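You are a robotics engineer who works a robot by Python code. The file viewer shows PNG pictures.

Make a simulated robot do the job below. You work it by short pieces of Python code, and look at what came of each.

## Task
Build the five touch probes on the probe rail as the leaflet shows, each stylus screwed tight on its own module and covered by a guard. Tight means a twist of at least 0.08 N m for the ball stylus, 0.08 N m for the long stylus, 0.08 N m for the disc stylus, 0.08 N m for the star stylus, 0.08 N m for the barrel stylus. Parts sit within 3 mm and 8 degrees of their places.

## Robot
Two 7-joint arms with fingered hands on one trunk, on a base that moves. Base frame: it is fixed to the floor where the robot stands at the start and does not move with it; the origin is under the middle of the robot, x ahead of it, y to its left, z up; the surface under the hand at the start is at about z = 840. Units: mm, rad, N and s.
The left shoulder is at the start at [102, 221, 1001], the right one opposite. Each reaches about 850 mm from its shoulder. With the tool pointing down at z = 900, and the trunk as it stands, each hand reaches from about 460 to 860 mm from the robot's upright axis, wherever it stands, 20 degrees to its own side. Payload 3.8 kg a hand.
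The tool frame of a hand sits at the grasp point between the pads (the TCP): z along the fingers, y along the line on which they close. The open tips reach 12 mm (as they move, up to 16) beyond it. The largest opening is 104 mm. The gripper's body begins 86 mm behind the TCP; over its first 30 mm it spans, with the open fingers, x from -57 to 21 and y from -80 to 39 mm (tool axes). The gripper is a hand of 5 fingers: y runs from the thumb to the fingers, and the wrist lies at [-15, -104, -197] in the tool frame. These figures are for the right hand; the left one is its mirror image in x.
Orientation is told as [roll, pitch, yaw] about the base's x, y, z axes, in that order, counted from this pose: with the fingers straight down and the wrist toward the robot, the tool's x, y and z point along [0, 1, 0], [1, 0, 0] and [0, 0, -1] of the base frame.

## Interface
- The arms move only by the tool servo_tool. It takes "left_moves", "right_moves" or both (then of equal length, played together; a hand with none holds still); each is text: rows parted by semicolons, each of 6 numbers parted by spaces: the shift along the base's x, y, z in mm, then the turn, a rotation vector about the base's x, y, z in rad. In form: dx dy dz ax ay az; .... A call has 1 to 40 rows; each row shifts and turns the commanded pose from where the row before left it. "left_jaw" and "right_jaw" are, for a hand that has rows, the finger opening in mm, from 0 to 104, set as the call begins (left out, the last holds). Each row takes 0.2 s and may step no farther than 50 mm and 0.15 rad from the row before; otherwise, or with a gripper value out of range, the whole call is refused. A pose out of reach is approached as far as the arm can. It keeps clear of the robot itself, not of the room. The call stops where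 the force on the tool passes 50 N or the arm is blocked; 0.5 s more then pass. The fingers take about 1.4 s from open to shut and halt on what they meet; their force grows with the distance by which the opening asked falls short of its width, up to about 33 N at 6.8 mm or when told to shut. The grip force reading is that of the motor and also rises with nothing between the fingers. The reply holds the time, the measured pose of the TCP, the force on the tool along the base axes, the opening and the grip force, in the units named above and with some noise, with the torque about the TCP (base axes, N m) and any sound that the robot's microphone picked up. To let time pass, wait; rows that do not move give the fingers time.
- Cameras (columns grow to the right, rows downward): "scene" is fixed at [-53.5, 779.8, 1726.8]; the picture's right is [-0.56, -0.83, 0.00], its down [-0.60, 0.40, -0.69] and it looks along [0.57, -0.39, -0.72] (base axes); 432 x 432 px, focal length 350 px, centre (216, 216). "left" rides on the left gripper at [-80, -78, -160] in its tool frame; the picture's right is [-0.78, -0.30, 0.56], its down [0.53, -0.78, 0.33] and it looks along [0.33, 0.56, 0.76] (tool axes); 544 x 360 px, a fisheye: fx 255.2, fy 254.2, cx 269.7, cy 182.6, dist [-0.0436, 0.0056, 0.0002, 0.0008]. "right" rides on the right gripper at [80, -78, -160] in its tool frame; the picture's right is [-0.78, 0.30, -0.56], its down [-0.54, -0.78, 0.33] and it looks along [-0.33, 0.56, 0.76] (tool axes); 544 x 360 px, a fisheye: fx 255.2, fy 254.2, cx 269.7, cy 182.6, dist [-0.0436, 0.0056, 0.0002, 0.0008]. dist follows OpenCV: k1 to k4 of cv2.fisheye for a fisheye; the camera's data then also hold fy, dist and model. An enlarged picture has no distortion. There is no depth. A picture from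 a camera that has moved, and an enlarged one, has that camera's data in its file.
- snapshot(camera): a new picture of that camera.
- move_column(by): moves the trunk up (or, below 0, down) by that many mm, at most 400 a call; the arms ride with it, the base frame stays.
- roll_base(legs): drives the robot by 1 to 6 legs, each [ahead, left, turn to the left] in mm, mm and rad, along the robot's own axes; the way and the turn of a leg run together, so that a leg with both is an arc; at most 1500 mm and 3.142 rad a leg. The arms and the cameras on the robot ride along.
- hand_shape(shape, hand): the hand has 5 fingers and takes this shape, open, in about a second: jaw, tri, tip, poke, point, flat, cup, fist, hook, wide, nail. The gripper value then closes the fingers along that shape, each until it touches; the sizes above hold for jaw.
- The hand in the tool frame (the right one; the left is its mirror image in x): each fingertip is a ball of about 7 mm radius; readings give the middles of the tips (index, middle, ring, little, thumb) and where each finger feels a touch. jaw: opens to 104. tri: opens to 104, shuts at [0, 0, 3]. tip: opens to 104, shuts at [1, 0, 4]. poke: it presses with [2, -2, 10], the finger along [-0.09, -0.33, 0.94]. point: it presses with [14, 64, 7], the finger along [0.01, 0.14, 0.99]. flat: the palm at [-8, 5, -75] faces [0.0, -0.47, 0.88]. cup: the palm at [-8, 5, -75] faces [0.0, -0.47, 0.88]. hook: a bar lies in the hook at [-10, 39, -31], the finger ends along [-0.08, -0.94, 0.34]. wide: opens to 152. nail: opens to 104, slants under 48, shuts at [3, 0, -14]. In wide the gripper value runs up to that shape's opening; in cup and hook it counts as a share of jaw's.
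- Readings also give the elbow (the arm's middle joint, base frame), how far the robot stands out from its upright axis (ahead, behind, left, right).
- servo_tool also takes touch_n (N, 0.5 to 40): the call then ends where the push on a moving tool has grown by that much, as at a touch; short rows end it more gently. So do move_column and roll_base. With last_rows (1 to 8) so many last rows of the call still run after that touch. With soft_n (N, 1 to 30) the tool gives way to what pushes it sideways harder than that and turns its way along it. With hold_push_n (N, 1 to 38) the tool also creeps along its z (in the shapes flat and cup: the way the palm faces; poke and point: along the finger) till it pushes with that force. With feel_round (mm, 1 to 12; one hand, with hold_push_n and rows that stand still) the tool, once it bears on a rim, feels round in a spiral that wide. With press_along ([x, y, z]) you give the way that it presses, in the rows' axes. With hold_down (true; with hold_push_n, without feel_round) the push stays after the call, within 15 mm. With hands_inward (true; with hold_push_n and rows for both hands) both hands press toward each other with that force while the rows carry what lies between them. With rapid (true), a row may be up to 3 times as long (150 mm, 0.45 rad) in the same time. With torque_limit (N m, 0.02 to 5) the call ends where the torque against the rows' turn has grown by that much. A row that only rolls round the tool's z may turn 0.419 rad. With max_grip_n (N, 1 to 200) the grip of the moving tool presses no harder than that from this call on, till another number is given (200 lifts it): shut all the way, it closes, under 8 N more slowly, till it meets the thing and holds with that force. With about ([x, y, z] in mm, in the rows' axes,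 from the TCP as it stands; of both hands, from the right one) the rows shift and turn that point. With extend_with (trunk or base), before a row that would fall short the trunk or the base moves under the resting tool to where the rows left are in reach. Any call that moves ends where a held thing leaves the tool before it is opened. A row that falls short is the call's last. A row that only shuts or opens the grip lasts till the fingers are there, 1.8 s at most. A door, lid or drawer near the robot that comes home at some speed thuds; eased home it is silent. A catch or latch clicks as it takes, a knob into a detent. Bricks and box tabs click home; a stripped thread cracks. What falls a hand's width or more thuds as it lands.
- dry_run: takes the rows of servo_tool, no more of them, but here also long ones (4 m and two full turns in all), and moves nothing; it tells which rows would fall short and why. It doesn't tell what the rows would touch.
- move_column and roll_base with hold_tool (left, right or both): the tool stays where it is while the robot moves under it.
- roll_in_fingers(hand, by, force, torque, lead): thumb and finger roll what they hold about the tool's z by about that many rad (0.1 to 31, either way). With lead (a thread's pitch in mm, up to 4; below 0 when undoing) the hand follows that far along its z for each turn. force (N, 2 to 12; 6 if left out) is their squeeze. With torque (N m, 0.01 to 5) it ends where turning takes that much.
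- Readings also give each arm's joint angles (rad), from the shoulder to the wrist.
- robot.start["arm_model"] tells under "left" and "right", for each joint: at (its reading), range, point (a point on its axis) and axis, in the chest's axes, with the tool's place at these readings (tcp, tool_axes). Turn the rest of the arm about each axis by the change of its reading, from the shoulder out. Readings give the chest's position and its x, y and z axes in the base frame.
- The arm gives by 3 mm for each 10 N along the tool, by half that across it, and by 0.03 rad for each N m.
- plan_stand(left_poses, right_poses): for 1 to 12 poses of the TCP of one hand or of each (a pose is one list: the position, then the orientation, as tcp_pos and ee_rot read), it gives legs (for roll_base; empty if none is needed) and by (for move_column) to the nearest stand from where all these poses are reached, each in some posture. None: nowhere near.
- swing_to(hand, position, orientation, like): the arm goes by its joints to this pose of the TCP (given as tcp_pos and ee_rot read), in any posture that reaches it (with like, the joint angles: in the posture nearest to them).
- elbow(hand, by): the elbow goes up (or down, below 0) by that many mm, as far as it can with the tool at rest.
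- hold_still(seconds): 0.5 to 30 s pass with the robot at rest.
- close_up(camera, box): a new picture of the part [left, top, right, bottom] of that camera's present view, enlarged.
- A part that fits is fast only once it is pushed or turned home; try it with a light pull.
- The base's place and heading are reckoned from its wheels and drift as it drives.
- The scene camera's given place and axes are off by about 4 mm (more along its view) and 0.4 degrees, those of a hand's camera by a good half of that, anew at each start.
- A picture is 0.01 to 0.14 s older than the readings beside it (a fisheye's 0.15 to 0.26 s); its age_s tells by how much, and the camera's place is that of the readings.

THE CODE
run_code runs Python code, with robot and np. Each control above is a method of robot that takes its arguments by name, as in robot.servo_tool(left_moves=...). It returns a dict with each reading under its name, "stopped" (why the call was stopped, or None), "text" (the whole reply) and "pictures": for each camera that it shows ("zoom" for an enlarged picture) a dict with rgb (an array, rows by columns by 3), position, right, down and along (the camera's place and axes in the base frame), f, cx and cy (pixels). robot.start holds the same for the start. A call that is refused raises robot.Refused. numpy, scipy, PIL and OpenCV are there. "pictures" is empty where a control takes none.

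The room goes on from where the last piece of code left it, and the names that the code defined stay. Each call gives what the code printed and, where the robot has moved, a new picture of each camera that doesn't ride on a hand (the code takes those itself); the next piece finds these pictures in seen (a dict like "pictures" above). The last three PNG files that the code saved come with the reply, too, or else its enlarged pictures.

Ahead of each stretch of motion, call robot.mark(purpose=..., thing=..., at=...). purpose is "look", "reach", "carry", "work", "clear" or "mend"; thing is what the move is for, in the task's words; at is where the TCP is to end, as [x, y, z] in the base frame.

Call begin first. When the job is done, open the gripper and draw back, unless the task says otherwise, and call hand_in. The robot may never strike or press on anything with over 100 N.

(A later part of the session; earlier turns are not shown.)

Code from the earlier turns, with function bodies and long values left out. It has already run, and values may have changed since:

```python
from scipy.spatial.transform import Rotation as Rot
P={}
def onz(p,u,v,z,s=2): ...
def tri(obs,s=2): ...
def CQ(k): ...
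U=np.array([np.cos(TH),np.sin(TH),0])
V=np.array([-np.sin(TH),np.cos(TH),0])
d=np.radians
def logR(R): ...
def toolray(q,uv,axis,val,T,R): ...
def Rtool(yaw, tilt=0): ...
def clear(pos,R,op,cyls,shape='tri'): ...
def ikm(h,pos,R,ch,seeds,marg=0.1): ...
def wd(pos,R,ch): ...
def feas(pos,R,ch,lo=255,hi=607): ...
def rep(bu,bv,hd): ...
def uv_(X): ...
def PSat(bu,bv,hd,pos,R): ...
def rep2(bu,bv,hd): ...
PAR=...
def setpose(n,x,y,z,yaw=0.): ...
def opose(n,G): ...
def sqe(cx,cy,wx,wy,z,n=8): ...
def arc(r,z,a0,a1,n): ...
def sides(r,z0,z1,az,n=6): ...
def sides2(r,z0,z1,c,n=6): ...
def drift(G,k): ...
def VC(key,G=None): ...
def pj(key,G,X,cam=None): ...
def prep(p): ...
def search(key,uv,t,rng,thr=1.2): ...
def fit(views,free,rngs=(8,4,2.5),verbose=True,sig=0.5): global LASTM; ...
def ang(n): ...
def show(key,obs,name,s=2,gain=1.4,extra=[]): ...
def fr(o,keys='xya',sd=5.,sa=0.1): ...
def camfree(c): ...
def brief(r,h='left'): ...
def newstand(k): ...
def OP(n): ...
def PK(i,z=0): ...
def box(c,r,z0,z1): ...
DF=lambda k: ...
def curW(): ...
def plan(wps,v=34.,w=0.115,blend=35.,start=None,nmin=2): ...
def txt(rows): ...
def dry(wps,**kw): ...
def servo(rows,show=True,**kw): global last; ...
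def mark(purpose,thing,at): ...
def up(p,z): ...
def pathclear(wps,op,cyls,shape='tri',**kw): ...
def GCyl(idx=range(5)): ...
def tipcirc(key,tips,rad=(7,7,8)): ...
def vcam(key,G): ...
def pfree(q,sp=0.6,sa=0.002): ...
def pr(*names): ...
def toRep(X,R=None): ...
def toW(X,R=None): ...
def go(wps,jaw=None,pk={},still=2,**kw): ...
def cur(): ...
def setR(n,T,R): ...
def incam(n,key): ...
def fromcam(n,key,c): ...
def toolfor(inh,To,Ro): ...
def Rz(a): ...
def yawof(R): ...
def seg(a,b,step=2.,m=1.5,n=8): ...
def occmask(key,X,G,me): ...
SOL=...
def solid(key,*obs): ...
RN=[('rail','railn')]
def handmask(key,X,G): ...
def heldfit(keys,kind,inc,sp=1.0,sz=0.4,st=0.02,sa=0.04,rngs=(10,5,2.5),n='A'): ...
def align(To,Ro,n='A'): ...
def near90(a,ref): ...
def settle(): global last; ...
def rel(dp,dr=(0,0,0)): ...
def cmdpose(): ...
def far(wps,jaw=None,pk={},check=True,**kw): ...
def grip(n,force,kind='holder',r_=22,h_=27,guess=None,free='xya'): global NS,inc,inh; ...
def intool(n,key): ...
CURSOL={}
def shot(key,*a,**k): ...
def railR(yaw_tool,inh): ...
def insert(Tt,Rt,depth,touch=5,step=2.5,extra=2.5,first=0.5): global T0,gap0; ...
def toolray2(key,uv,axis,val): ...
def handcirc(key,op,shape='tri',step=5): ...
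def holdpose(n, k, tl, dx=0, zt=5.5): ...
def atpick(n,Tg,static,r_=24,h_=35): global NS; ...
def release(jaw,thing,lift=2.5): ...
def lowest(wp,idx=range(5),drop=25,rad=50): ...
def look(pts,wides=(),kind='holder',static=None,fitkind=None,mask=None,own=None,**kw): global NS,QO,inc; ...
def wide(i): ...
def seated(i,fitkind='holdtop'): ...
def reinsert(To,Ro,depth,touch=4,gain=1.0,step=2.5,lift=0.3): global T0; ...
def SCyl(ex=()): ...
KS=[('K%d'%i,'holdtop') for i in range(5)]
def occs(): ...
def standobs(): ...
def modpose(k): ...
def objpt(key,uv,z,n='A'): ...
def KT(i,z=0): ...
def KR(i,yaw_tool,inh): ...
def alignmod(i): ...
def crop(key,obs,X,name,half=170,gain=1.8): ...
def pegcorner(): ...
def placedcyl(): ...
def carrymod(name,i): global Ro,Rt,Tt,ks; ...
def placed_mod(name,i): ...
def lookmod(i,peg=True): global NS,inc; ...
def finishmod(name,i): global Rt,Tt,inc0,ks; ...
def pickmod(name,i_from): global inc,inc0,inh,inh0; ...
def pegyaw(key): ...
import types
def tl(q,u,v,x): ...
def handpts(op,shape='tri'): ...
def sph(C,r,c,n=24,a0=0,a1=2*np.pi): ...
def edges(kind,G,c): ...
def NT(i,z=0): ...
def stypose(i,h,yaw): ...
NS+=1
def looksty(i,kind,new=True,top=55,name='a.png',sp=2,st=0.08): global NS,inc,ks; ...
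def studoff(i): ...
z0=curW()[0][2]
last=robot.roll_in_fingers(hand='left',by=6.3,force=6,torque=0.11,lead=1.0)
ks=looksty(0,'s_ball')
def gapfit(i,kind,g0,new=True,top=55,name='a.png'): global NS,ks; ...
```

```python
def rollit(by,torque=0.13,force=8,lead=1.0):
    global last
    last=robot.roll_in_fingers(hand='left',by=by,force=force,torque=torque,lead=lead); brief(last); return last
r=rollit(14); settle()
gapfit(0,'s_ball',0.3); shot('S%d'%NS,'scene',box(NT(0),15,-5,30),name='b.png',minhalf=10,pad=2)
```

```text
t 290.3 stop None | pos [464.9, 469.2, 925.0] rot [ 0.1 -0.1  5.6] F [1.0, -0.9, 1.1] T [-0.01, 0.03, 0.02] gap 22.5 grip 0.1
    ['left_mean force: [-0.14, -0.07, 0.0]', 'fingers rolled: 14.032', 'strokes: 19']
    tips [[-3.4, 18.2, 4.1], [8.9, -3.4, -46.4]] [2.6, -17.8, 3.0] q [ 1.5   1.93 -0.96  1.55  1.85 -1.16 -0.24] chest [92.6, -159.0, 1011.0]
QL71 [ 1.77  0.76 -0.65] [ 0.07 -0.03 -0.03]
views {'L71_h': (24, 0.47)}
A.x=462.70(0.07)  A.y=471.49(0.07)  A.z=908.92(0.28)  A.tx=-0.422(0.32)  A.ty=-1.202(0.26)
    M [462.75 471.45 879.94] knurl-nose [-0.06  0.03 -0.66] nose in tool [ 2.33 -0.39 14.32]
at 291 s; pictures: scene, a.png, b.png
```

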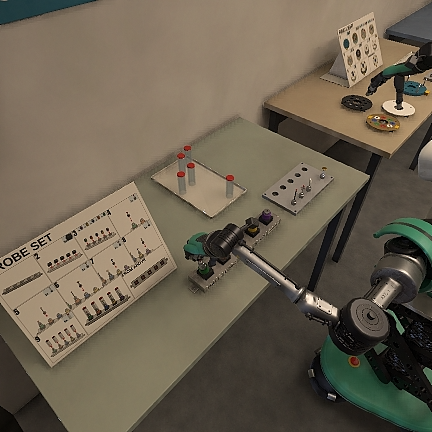

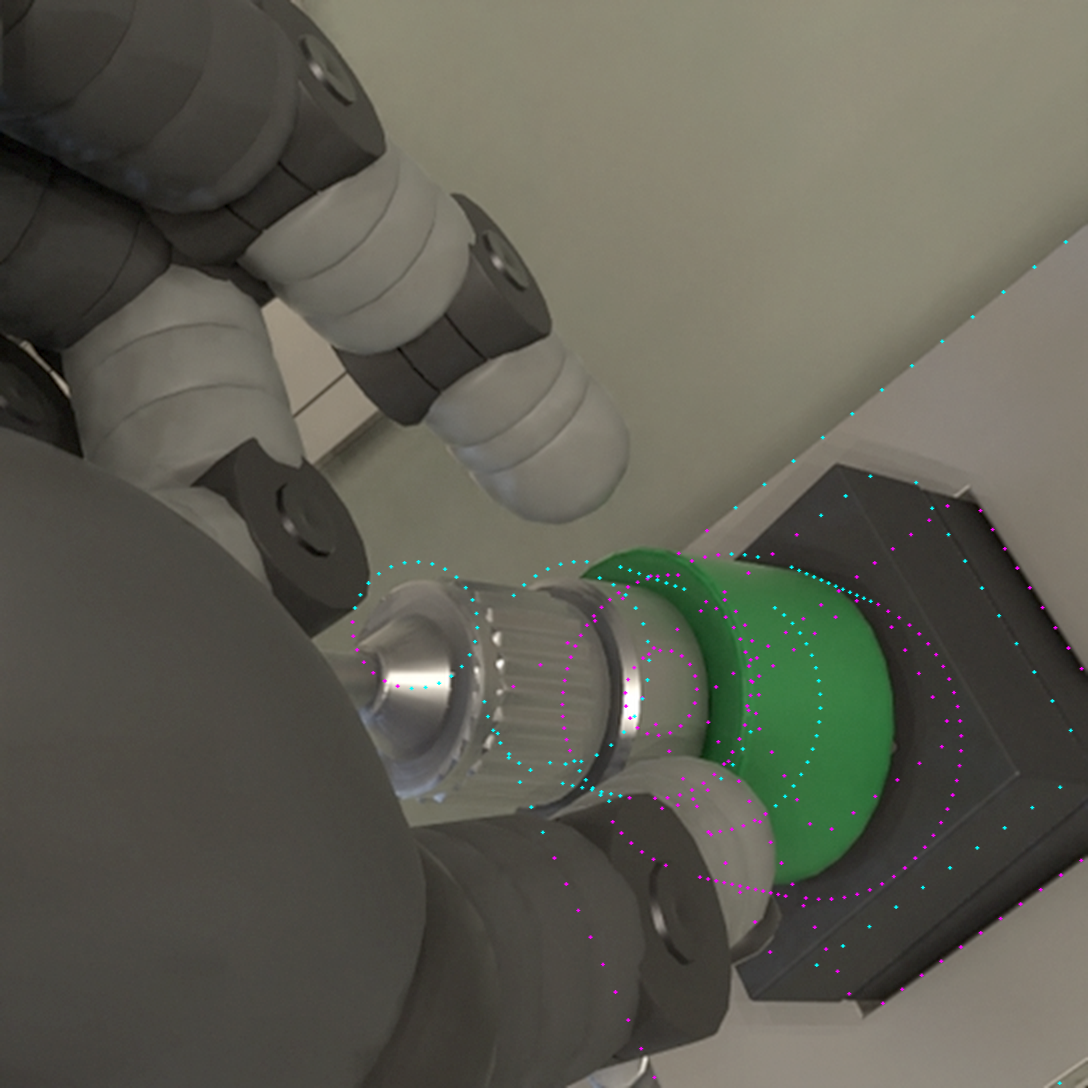

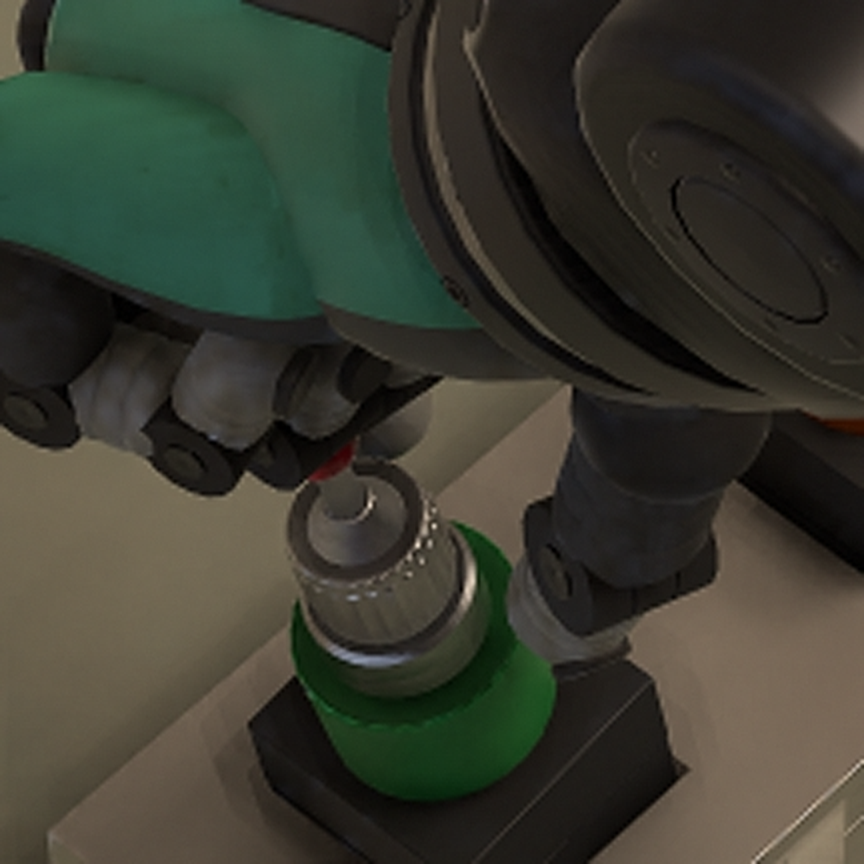

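```python
print(last['text'])
NS+=1; kS='S%d'%NS; shot(kS,'scene',box(NT(0),32,-50,30),name='b.png',minhalf=10,pad=2)
kL='L%d_h'%NS; shot(kL,'left',box(NT(0),34,-45,45),pad=2,name='a.png')
```

```text
time: 290.8
left_tcp_pos: [465.0, 469.1, 925.0]
left_ee_rot: [0.001, -0.001, 0.098]
left_ft_force: [-0.6, 0.5, 0.1]
left_mean force: [-0.27, 0.06, -0.09]
left_ft_torque: [-0.02, 0.0, -0.03]
left_finger_gap: 23.5
left_grasp_force: 0.1
left_shape: tip
left_fingertips: [[0.4, 19.0, 3.8], [9.2, -4.0, -47.0], [25.3, -6.0, -55.1], [35.7, -8.7, -60.9], [0.5, -18.9, 2.6]]
left_joint angles: [1.496, 1.927, -0.962, 1.546, 1.854, -1.162, -0.236]
left_elbow: [67.7, 347.0, 1046.2]
right_tcp_pos: [529.6, -281.4, 1171.2]
right_ee_rot: [-0.001, 0.002, -0.003]
right_ft_force: [0.0, -0.1, -0.2]
right_mean force: [-0.14, -0.11, 0.24]
right_ft_torque: [0.02, -0.03, -0.02]
right_finger_gap: 103.6
right_grasp_force: 0.1
right_shape: jaw
right_fingertips: [[5.9, 57.7, 2.9], [-10.3, 58.9, 3.2], [-28.0, 58.3, -0.4], [-43.3, 57.1, -18.8], [0.0, -59.2, 2.2]]
right_joint angles: [2.423, 0.576, -1.056, 1.566, -1.693, 2.012, -2.208]
right_elbow: [347.9, -518.8, 1140.0]
trunk travel left (down, up): [-98.0, 359.0]
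robot x, y, heading: [28.2, -156.7, 0.0]
stands out: [580.0, 390.0, 692.0, 437.0]
chest position: [92.6, -159.1, 1011.0]
chest axes: [[0.9445, -0.0024, -0.3286], [0.0025, 1.0, -0.0001], [0.3286, -0.0007, 0.9445]]
at 291 s; pictures: b.png, a.png
```

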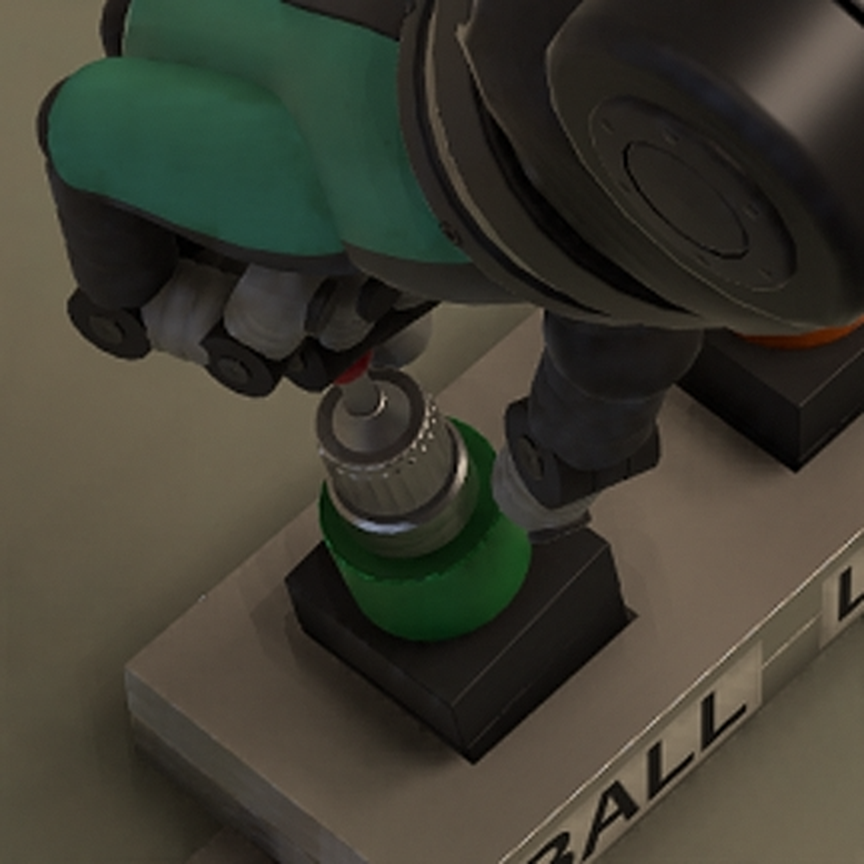

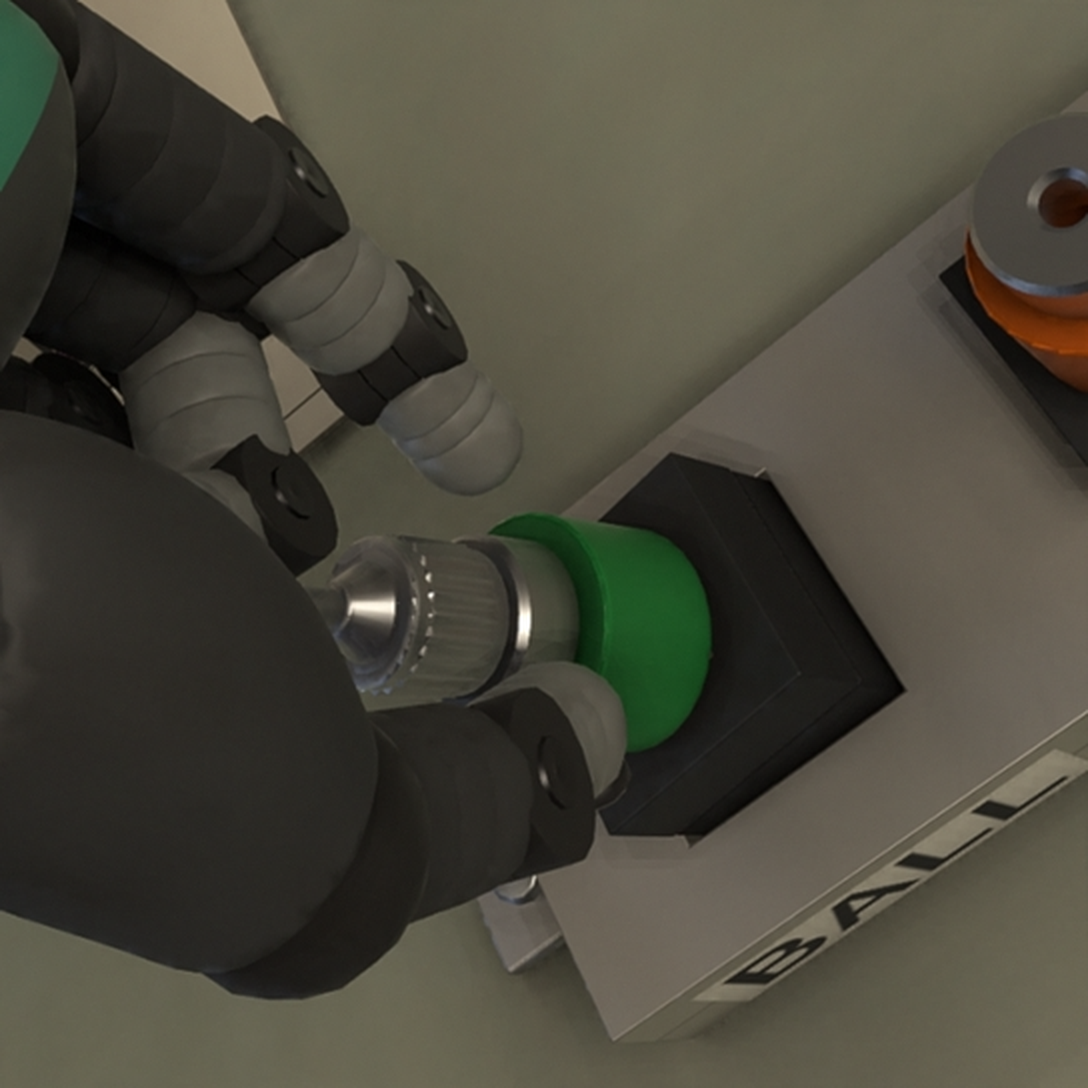

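```python
print(RN,KS,U,V)
print(P[kS].keys(), P[kS].get('pid'))
U3=np.r_[U[:2],0]; V3=np.r_[V[:2],0]
K0_keep=(np.array([465.0,469.4,853.541]),Rz(PAR['rail.a']) if np.abs(Rz(np.pi)[0,0]+1)<1e-6 else Rz(np.degrees(PAR['rail.a'])))
R0=K0_keep[1]; print(R0.round(3))
def tiltV(a): return Rot.from_rotvec(-d(a)*U3).as_matrix()
print(tiltV(10)@[0,0,1])
piv=K0_keep[0]+V3*17.85
Rk=tiltV(11)@R0; Tk=piv+tiltV(11)@(K0_keep[0]-piv)-V3*1.3; setR('K0',Tk,Rk)
Rm=tiltV(16)@R0; Tm=Tk+Rk@[0,0,27.6]+V3*0.7; setR('M0',Tm,Rm); setR('A',Tm+Rm@[0,0,29.63],Rm)
ob=[('K0','holder'),('M0','mod2'),('A','kn2')]
for k_ in (kS,kL):
    SOL[k_]=[] if isinstance(SOL.get(k_),list) else SOL.get(k_)
print(type(SOL),SOL.get(kL))
fit({kL:RN+KS[:0]+[('K%d'%j,'holder') for j in (1,)]+[('M1','mod2')]},pfree('QL%d'%NS,2,0.001),rngs=(24,16,8,4,2))
show(kL,RN+ob,'a.png',gain=2); show(kS,RN+ob,'b.png',gain=2)
```

```text
[('rail', 'railn')] [('K0', 'holdtop'), ('K1', 'holdtop'), ('K2', 'holdtop'), ('K3', 'holdtop'), ('K4', 'holdtop')] [0.97154912 0.23683815 0.        ] [-0.23683815  0.97154912  0.        ]
dict_keys(['position', 'right', 'down', 'along', 'f', 'cx', 'cy', 'age_s', 'rgb', 'stand', 'cid', 'hand', 'tips', 'occ', 'solid']) None
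[[ 0.971 -0.239  0.   ]
 [ 0.239  0.971  0.   ]
 [ 0.     0.     1.   ]]
[-0.04112651  0.16870773  0.98480775]
<class 'dict'> None
views {'L72_h': (86, 0.19)}
QL72.x=1.61(0.10)  QL72.y=0.61(0.07)  QL72.z=-0.03(0.21)  QL72.a=-0.005(0.05)  QL72.tx=0.015(0.05)  QL72.ty=-0.014(0.05)
at 291 s; pictures: a.png, b.png
```

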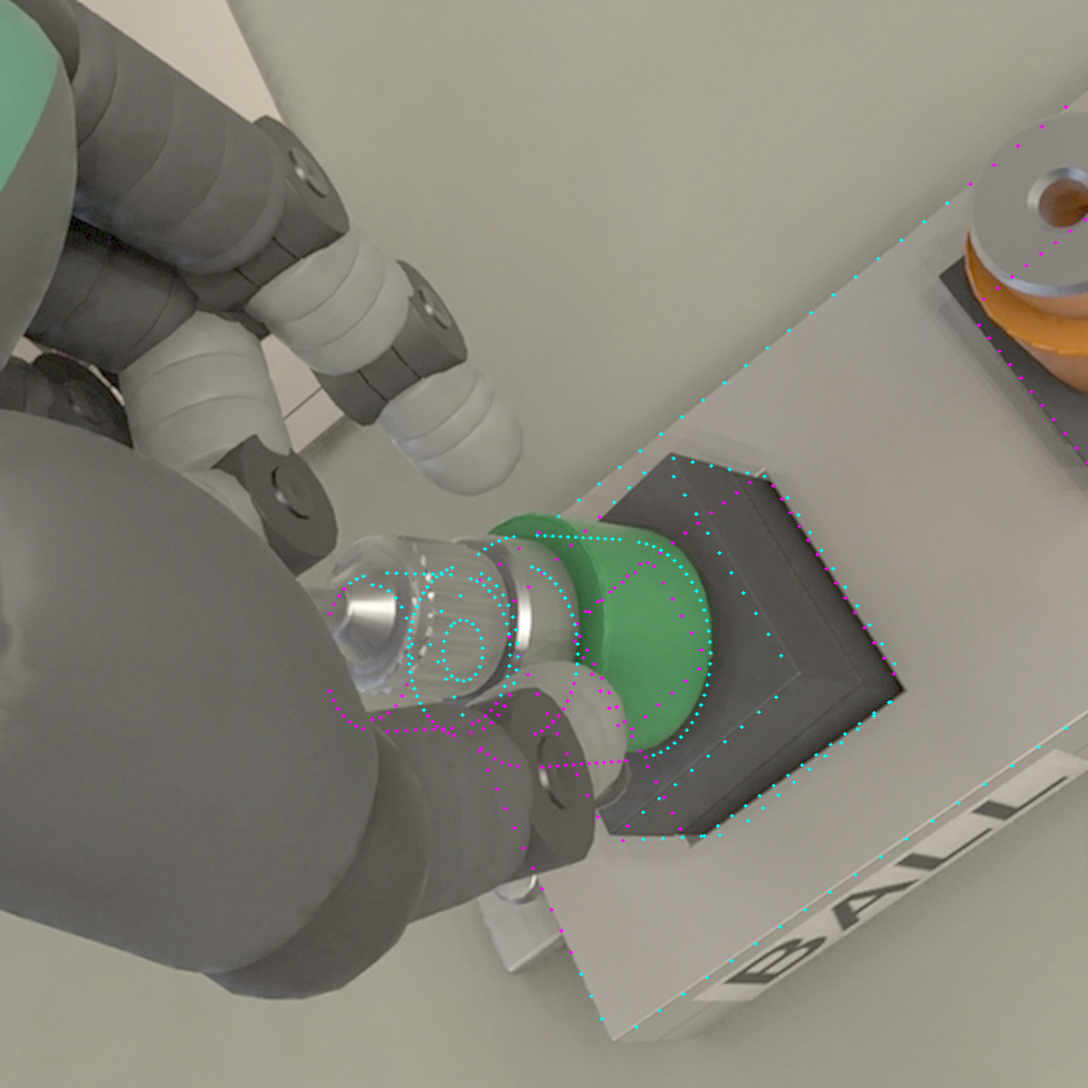

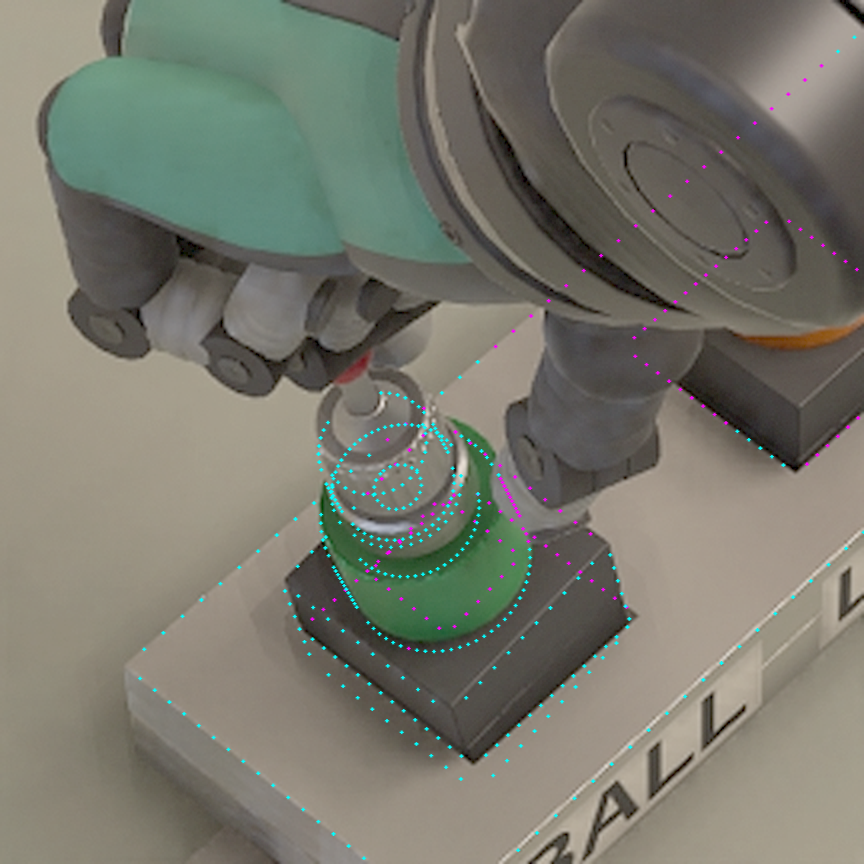

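```python
fit({kS:RN+[('K1','holdtop')]},pfree('QS%d'%NS,1.5,1e-5),rngs=(8,4,2))
def six(n,sp=2.0,sa=0.08,syaw=0.02): return {n+'.x':(None,sp),n+'.y':(None,sp),n+'.z':(None,sp),n+'.tx':(None,sa),n+'.ty':(None,sa),n+'.a':(None,syaw)}
# triangulate a few hand-picked points
qL,qS=VC(kL),VC(kS)
print('stem foot',tri([(qL,338,606),(qS,365,403)]))
print('near right top corner',tri([(qL,800,673),(qS,608,546)]))
print('near left top corner',tri([(qL,610,834),(qS,454,704)]))
print('near right bottom corner (z guess)',onz(qL,860,681,862))
print('far left top', onz(qS,286,581,881), 'far right top',onz(qL,673,455,887))
print('nominal corners',[(K0_keep[0]+a*17.85*U3+b*17.85*V3).round(1) for a,b in((-1,-1),(-1,1),(1,1),(1,-1))])
```

```text
views {'S72': (79, 0.3)}
QS72.x=0.00(1.50)  QS72.y=0.00(1.50)  QS72.z=0.00(1.50)  QS72.a=0.000(0.00)  QS72.tx=0.000(0.00)  QS72.ty=0.000(0.00)
stem foot (array([465.09897156, 485.23072613, 932.11475807]), [np.float64(0.11352757905193815), np.float64(0.11352757905206731)])
near right top corner (array([451.66804668, 451.70328255, 885.8419549 ]), [np.float64(0.10185524390350521), np.float64(0.10185524390354746)])
near left top corner (array([442.99682474, 485.19682413, 881.41993003]), [np.float64(0.013523594164886304), np.float64(0.013523594164747898)])
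near right bottom corner (z guess) [454.68622131 452.87921356 862.        ]
far left top [476.50174032 494.34667412 881.        ] far right top [484.85894272 458.97153131 887.        ]
nominal corners [array([451.9, 447.8, 853.5]), array([443.4, 482.5, 853.5]), array([478.1, 491. , 853.5]), array([486.6, 456.3, 853.5])]
at 291 s; pictures: none, as the robot has not moved
```

```python
C=np.array([[451.67,451.70,885.84],[443.0,485.2,881.42],[476.5,494.35,881.],[484.86,458.97,887.]])
loc=np.array([[-1,-1],[-1,1],[1,1],[1,-1]])*17.6; loc=np.c_[loc,np.full(4,26.9)]
Rk=Rot.align_vectors(C-C.mean(0),loc-loc.mean(0))[0].as_matrix(); Tk=C.mean(0)-Rk@loc.mean(0); setR('K0',Tk,Rk)
fit({kL:[('K0','holdtop')],kS:[('K0','holdtop')]},six('K0',1,0.03),rngs=(6,4,2))
Tk,Rk=opose('K0',PAR); print('holder axis',Rk[:,2].round(3),(Rk[:,2]@U3,Rk[:,2]@V3))
print('bottom corners z',[(Tk+Rk@[a*17.85,b*17.85,0]).round(1) for a,b in((-1,-1),(-1,1),(1,1),(1,-1))])
top=Tk+Rk@[0,0,27]; foot=np.array([465.1,485.2,932.1]); ax=(foot-top)/np.linalg.norm(foot-top); print(np.linalg.norm(foot-top),ax)
Rm=Rot.align_vectors([ax],[[0,0,1]])[0].as_matrix()@R0; Tm=foot-ax*(29.63+19.0); setR('M0',Tm,Rm)
_edges5=edges
def edges(kind,G,c):
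    az=np.arctan2(c[1],c[0])
    if kind=='modsty':
        E=[arc(G['nose_r'],G['col_h'],az-1.3,az+1.3,24),arc(G['top_r'],G['nose_h'],az-1.2,az+1.2,16),arc(G['col_r']-0.2,G['col_h'],az+1.6,az+2.1,6),arc(G['col_r']-0.2,G['col_h'],az-1.6,az-2.1,6),arc(G['col_r']-0.2,G['col_b'],az-1.4,az+1.4,30)]+sides2(G['col_r'],1,G['col_h']-1,c,12)
        K=edges('kn2',G,c-[0,0,G['nose_h']]).copy(); K[:,2]+=G['nose_h']
        return np.vstack(E+[K])
    return _edges5(kind,G,c)
fit({kL:[('M0','modsty')],kS:[('M0','modsty')]},six('M0',2,0.08,1e-4),rngs=(12,8,5,3,2))
Tm,Rm=opose('M0',PAR); print('module axis',Rm[:,2].round(3),np.degrees([Rm[:,2]@U3,Rm[:,2]@V3]),'in holder',((Tm-Tk)@Rk).round(2),(Rm[:,2]@Rk).round(3))
ob=[('K0','holdtop'),('M0','modsty')]
show(kL,RN+ob,'a.png',gain=2); show(kS,RN+ob,'b.png',gain=2)
T,R=curW(); T=T+opose('QL72',PAR)[0]
for nm,z in dict(collar_mid=10,collar_top=20.4,nose_top=29.6,knurl_mid=37,knurl_top=44.1,ball=64.7).items(): print(nm,(Tm+Rm[:,2]*z).round(1),'tool',((Tm+Rm[:,2]*z-T)@R).round(1))
```

```text
views {'L72_h': (21, 0.1), 'S72': (24, 0.14)}
K0.x=465.16(0.27)  K0.y=468.61(0.46)  K0.z=856.16(0.17)  K0.tx=-8.952(0.78)  K0.ty=-1.002(0.43)  K0.a=13.679(0.35)
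holder axis [-0.017  0.156  0.988] (np.float64(0.01986073936625696), np.float64(0.15528878243896807))
bottom corners z [array([452. , 447.3, 859.3]), array([443.6, 481.5, 853.7]), array([478.3, 490. , 853. ]), array([486.7, 455.7, 858.6])]
50.80767456293245 [0.00812035 0.24380757 0.96978963]
views {'L72_h': (102, 0.41), 'S72': (123, 0.38)}
M0.x=464.74(0.07)  M0.y=473.43(0.07)  M0.z=884.45(0.07)  M0.tx=-14.316(0.14)  M0.ty=0.431(0.14)  M0.a=13.868(0.01)
module axis [0.008 0.247 0.969] [ 3.77418008 13.66149365] in holder [ 0.17  0.33 28.7 ] [0.046 0.085 0.995]
collar_mid [464.8 475.9 894.1] tool [ 6.7  2.3 30.4]
collar_top [464.9 478.5 904.2] tool [ 9.2  2.6 20.3]
nose_top [465.  480.7 913.1] tool [11.5  2.9 11.4]
knurl_mid [465.  482.6 920.3] tool [13.3  3.2  4.2]
knurl_top [465.1 484.3 927.2] tool [15.1  3.4 -2.6]
ball [465.2 489.4 947.1] tool [ 20.1   4.1 -22.6]
at 291 s; pictures: a.png, b.png
```

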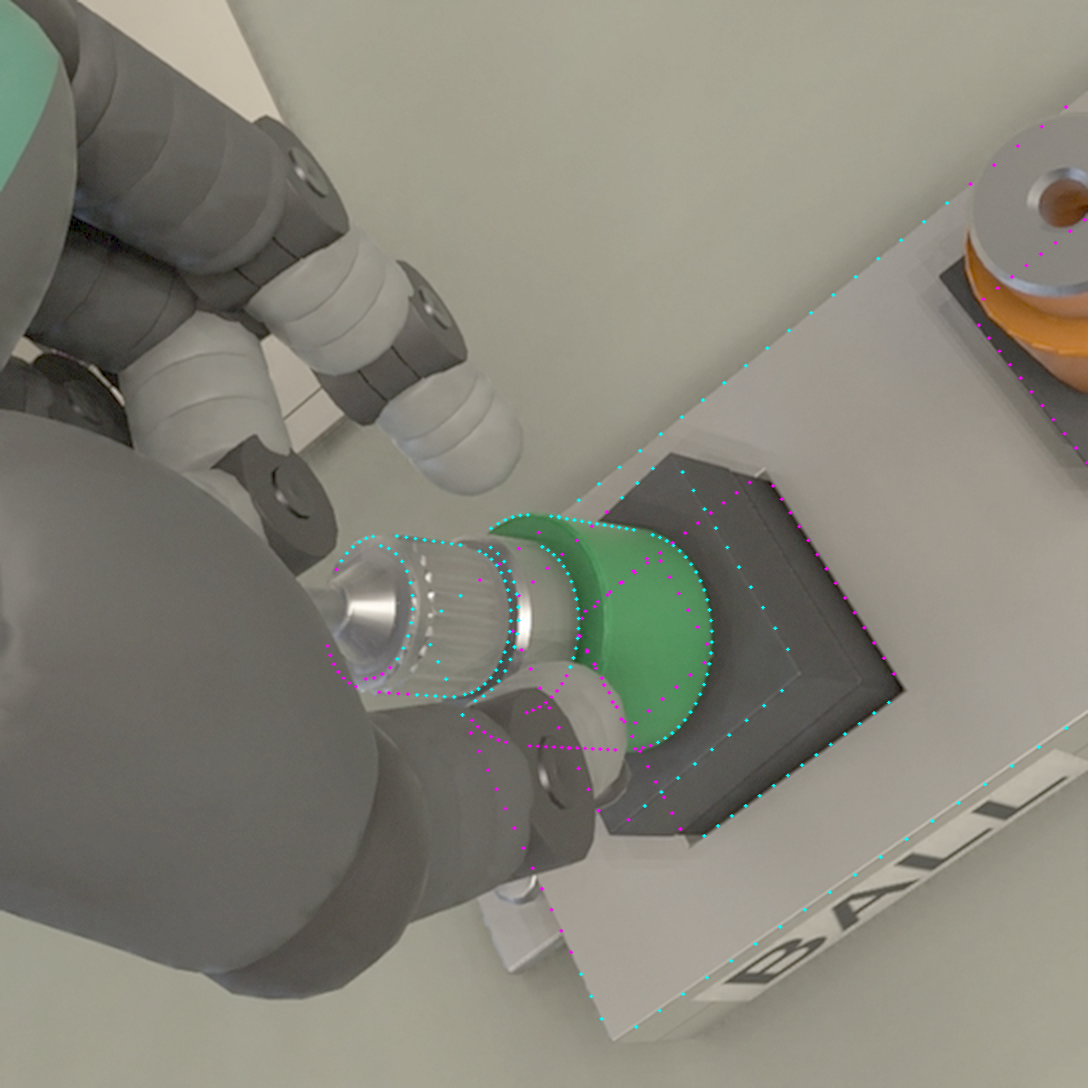

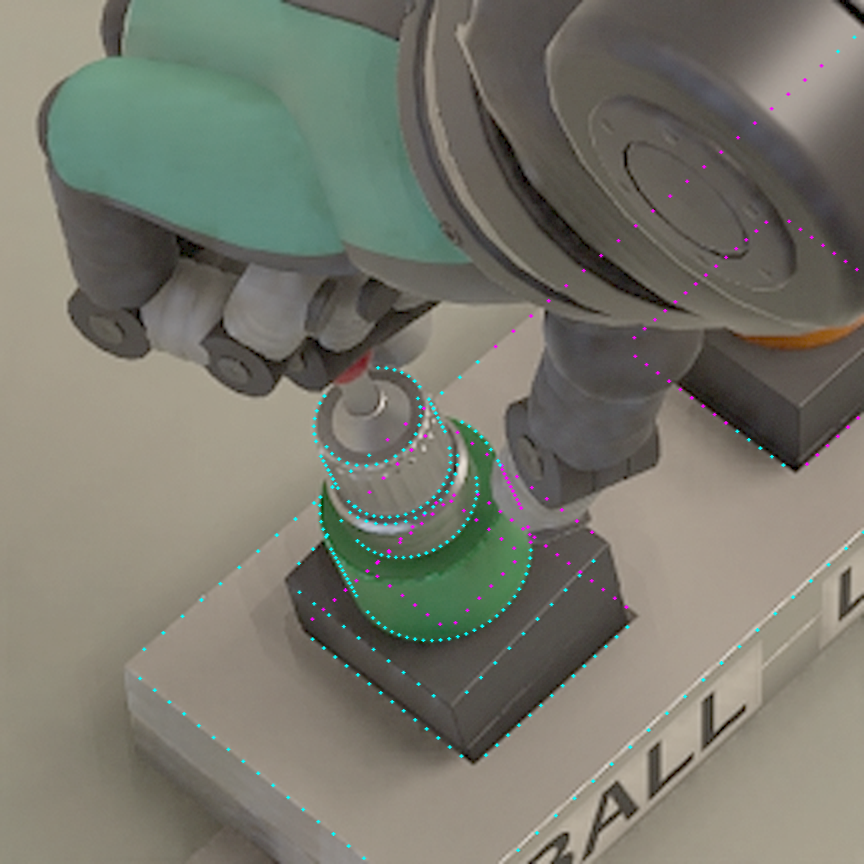

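```python
ax=Rm[:,2]; Tg=Tm+ax*(29.63+11.5)
Rg=Rot.align_vectors([0.85*ax+0.15*np.array([0,0,1.])],[[0,0,1]])[0].as_matrix()@Rtool(6)
Tg=Tg-Rg@[0,-0.8,0]
p0,Rq=curW(); off=opose('QL72',PAR)[0]
wp=[(p0+[0,3,20],Rq),(Tg+ax*47-off,Rg)]
print(dry(wp+[(Tg-off,Rg)]))
mark('mend','ball stylus',Tg); far(wp,jaw=40,pk=dict(v=20,w=0.08))
last=robot.hand_shape(shape='tri',hand='left'); brief(last); settle()
NS+=1; kL='L%d_h'%NS; shot(kL,'left',box(NT(0),50,-45,45),pad=2)
CURSOL['M0']='module'
fit({kL:RN+KS[1:]+[('M1','mod2'),('M0','modsty'),('K0','holdtop')]},pfree('QL%d'%NS,2,0.001),rngs=(24,16,8,4,2)); show(kL,RN+KS+[('M0','modsty')],'a.png')
```

```text
30 rows: every row is in reach
True
Traceback (most recent call last):
  File "code117", line 7, in <module>
    mark('mend','ball stylus',Tg); far(wp,jaw=40,pk=dict(v=20,w=0.08))
                                   ~~~^^^^^^^^^^^^^^^^^^^^^^^^^^^^^^^^
  File "code50", line 4, in far
    t=robot.dry_run(left_moves=txt(rows))['text']
      ~~~~~~~~~~~~~^^^^^^^^^^^^^^^^^^^^^^
Refused: the rows must be a list of 1 to 40 entries
at 291 s; pictures: scene
```

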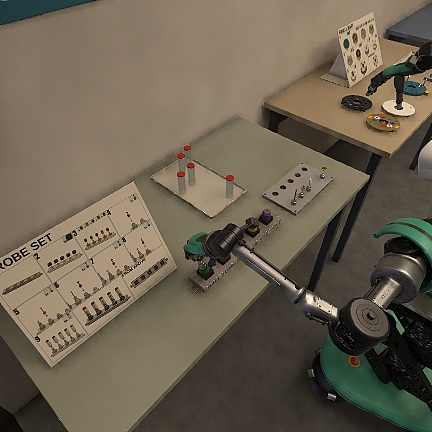

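```python
print(Rg.round(3),Rq.round(3),Tg,p0,off,ax,sep='\n')
print(Rot.align_vectors([0.85*ax+0.15*np.array([0,0,1.])],[[0,0,1]])[0].as_rotvec())
import scipy; print(scipy.__version__)
```

```text
[[ 0.941 -0.34   0.006]
 [ 0.331  0.92   0.211]
 [-0.078 -0.196  0.977]]
[[-0.102  0.995  0.002]
 [ 0.995  0.102  0.001]
 [ 0.001  0.002 -1.   ]]
[464.78176564 484.3346125  924.14922882]
[461.59012081 468.39997624 924.54839497]
[ 1.61075305  0.61342887 -0.03259698]
[0.00752653 0.24725524 0.96892115]
[-0.21260424  0.00647174  0.        ]
1.16.1
at 291 s; pictures: none, as the robot has not moved
```

```python
import dis,builtins
RK0=R0.copy(); R0=np.array([[0,1,0],[1,0,0],[0,0,-1.]])
def gl(code):
    s={i.argval for i in dis.get_instructions(code) if i.opname in('LOAD_GLOBAL','LOAD_NAME')}
    for c in code.co_consts:
        if hasattr(c,'co_code'): s|=gl(c)
    return s
used={}
for k_,v_ in list(globals().items()):
    if isinstance(v_,types.FunctionType) and v_.__globals__ is globals():
        for g in gl(v_.__code__):
            if g in globals() and not callable(globals()[g]) and not isinstance(globals()[g],types.ModuleType): used.setdefault(g,[]).append(k_)
for g,v_ in used.items(): print(g,v_[:6])
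print(Rtool(6).round(3))
```

```text
robot ['zoom', 'ZA', 'PS', 'cur', 'dry', 'servo']
P ['Z', 'res', 'CQ', 'vcam', 'VC', 'pj']
O ['res']
groups ['res']
keys ['res']
C0 ['CQ']
R0 ['Rof', 'rpyof']
AMn ['fk', 'ik']
V ['rep', 'uv_', 'PSat', 'rep2']
U ['rep', 'uv_', 'PSat', 'rep2']
Hs ['rep', 'rep2']
Hopt ['rep', 'rep2']
Gs ['rep']
pk ['rep', 'rep2']
seeds ['feas', 'rep2']
PAR ['setpose', 'VC', 'fit', 'show', 'newstand', 'toRep']
ZLINK ['opose', 'setR']
STAND ['toRep', 'toW', 'rel', '_shot0']
BIAS ['toRep', 'toW']
CURSOL ['shot', 'look', 'placed_mod']
RM ['cur', 'intool']
M0 ['cur', 'intool']
last ['servo', 'settle', 'cmdpose', '_shot0', 'rollit']
SOL ['solid']
NS ['look', 'grip', 'atpick', 'lookmod', 'looksty', 'gapfit']
LASTM ['look', '_pegyaw0']
inc ['look', 'lookmod', 'pickmod', 'looksty']
RN ['look', 'seated', 'lookmod', 'looksty', 'gapfit']
inh ['grip', 'pickmod', 'carrymod', 'stypose']
CUROCC ['_shot0', 'pickmod']
T0 ['insert', 'reinsert']
gap0 ['insert']
R ['tl']
T ['tl']
STR ['SCyl', 'occs']
STY ['SCyl', 'occs', 'standobs']
MODS ['SCyl', 'occs', 'standobs']
STH ['SCyl', 'occs']
GONE ['occs', 'standobs', 'pickmod', 'carrymod']
YM ['modpose', 'carrymod']
KS ['lookmod', 'looksty', 'gapfit']
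inc0 ['lookmod', 'looksty']
Ro ['alignmod', 'carrymod']
ks ['pegcorner', 'carrymod', 'looksty', 'gapfit']
PLACED ['placedcyl', 'placed_mod']
Rt ['carrymod', 'finishmod']
Tt ['carrymod', 'finishmod']
U3 ['tiltV']
[[-0.105  0.995  0.   ]
 [ 0.995  0.105  0.   ]
 [ 0.     0.    -1.   ]]
at 291 s; pictures: none, as the robot has not moved
```

```python
Tg=Tm+ax*(29.63+11.5)
Rg=Rot.align_vectors([0.85*ax+0.15*np.array([0,0,1.])],[[0,0,1]])[0].as_matrix()@Rtool(6)
Tg=Tg-Rg@[0,-0.8,0]
p0,Rq=curW(); p0=toW(cmdpose()[0]); print(p0)
wp=[(p0+[0,2,20],Rq),(Tg+ax*47,Rg)]
assert dry(wp+[(Tg,Rg)]) and np.linalg.norm(logR(Rg@Rq.T))<0.3
mark('mend','ball stylus',Tg); far(wp,pk=dict(v=20,w=0.08))
last=robot.hand_shape(shape='tri',hand='left'); brief(last); settle()
NS+=1; kL='L%d_h'%NS; shot(kL,'left',box(NT(0),50,-45,45),pad=2)
fit({kL:RN+KS[1:]+[('M1','mod2'),('M0','modsty'),('K0','holdtop')]},pfree('QL%d'%NS,2,0.001),rngs=(24,16,8,4,2)); show(kL,RN+KS+[('M0','modsty')],'a.png')
```

```text
[461.95300785 468.12810202 924.09078604]
6 rows: every row is in reach
t 292.4 stop None | pos [468.7, 494.8, 969.7] rot [-12.5   1.6   5.3] F [0.4, -0.6, -0.4] T [-0.02, 0.0, 0.03] gap 23.5 grip 0.1
    ["left joints allow a turn about the tool's z of: [0.698, -1.396]"]
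    tips [[0.4, 19.0, 3.8], [9.2, -4.0, -47.0]] [0.5, -18.9, 2.6] q [ 1.49  1.67 -0.67  1.12  1.82 -1.53 -0.31] chest [92.5, -159.1, 1011.1]
    6 rows; err [-0.74 -0.38 -0.45] [-0.28  0.01 -0.2 ]
t 293.8 stop None | pos [469.0, 495.0, 969.2] rot [-12.4   1.6   5.3] F [-0.7, 0.4, 0.0] T [0.01, 0.0, 0.0] gap 96.1 grip 0.0
    tips [[-6.4, 52.6, 4.1], [9.2, 57.0, 4.4]] [-0.3, -55.8, 3.1] q [ 1.49  1.67 -0.67  1.12  1.82 -1.53 -0.31] chest [92.6, -159.0, 1011.0]
views {'L73_h': (276, 0.3)}
QL73.x=1.40(0.09)  QL73.y=0.14(0.09)  QL73.z=-0.15(0.18)  QL73.a=0.001(0.03)  QL73.tx=-0.005(0.05)  QL73.ty=-0.007(0.04)
at 294 s; pictures: scene, a.png
```

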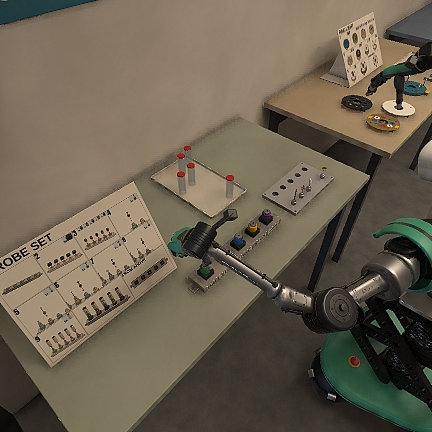

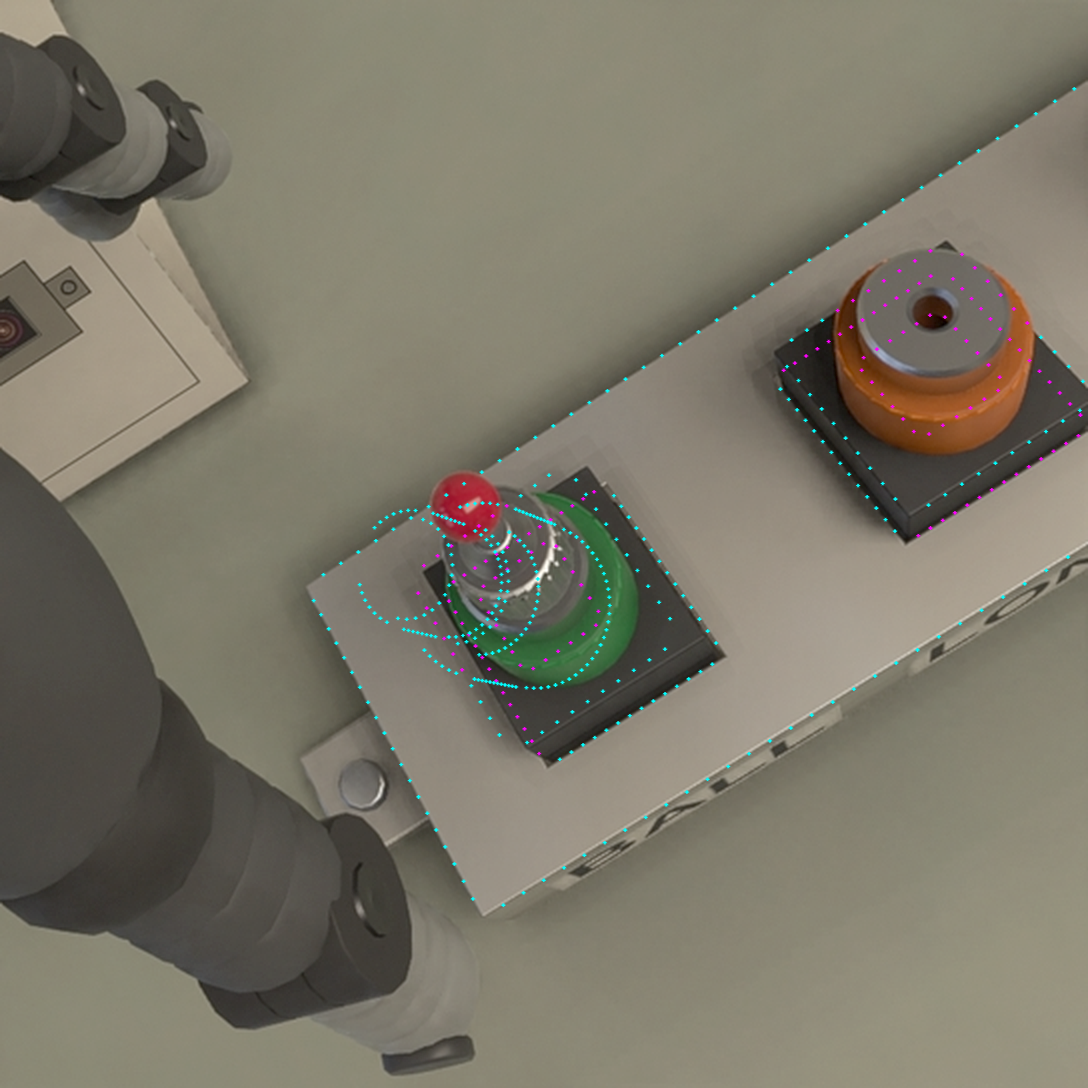

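```python
setR('K0',*K0_keep); setpose('M0',*KT(0,-0.6),PAR['rail.a'])
kS='S%d'%NS; shot(kS,'scene',box(NT(0),32,-50,30),minhalf=10,pad=2)
kZ='L%d_z'%NS; shot(kZ,'left',box(NT(0),22,-40,45),pad=2)
_edges6=edges
def edges(kind,G,c):
    if kind.startswith('ms_'):
        az=np.arctan2(c[1],c[0])
        E=[arc(G['nose_r'],G['col_h'],az-1.3,az+1.3,24),arc(G['top_r'],G['nose_h'],az-1.2,az+1.2,16),arc(G['col_r']-0.2,G['col_h'],az+1.6,az+2.1,6),arc(G['col_r']-0.2,G['col_h'],az-1.6,az-2.1,6),arc(G['col_r']-0.2,G['col_b'],az-1.4,az+1.4,30)]+sides2(G['col_r'],1,G['col_h']-1,c,12)
        h=G['nose_h']+G['gap']; K=edges(kind[1:],G,c-[0,0,h]).copy(); K[:,2]+=h
        return np.vstack(E+[K])
    return _edges6(kind,G,c)
PAR['gap']=0.
ob=[('K0','holdtop'),('M0','ms_ball')]
fit({kL:RN+KS+[('M1','mod2')]+ob[1:],kZ:RN+ob,kS:ob},{**pfree('QL%d'%NS,2,0.001),**six('K0',1,0.02),**six('M0',1,0.03,1e-4),'gap':(0,1.)},rngs=(14,8,4,2))
show(kZ,RN+ob,'a.png',gain=1.8); show(kS,RN+ob,'b.png',gain=2)
```

```text
views {'L73_h': (372, 0.34), 'L73_z': (194, 0.25), 'S73': (76, 0.24)}
QL73.x=1.54(0.09)  QL73.y=0.25(0.10)  QL73.z=-0.77(0.12)  QL73.a=-0.004(0.03)  QL73.tx=-0.016(0.05)  QL73.ty=-0.035(0.04)  K0.x=464.37(0.24)  K0.y=469.67(0.36)  K0.z=853.57(0.28)  K0.tx=-0.159(0.73)  K0.ty=0.677(0.43)  K0.a=13.721(0.19)  M0.x=464.72(0.06)  M0.y=470.53(0.05)  M0.z=881.09(0.13)  M0.tx=0.257(0.08)  M0.ty=0.150(0.12)  M0.a=13.811(0.01)  gap=0.00(0.23)
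at 294 s; pictures: a.png, b.png
```

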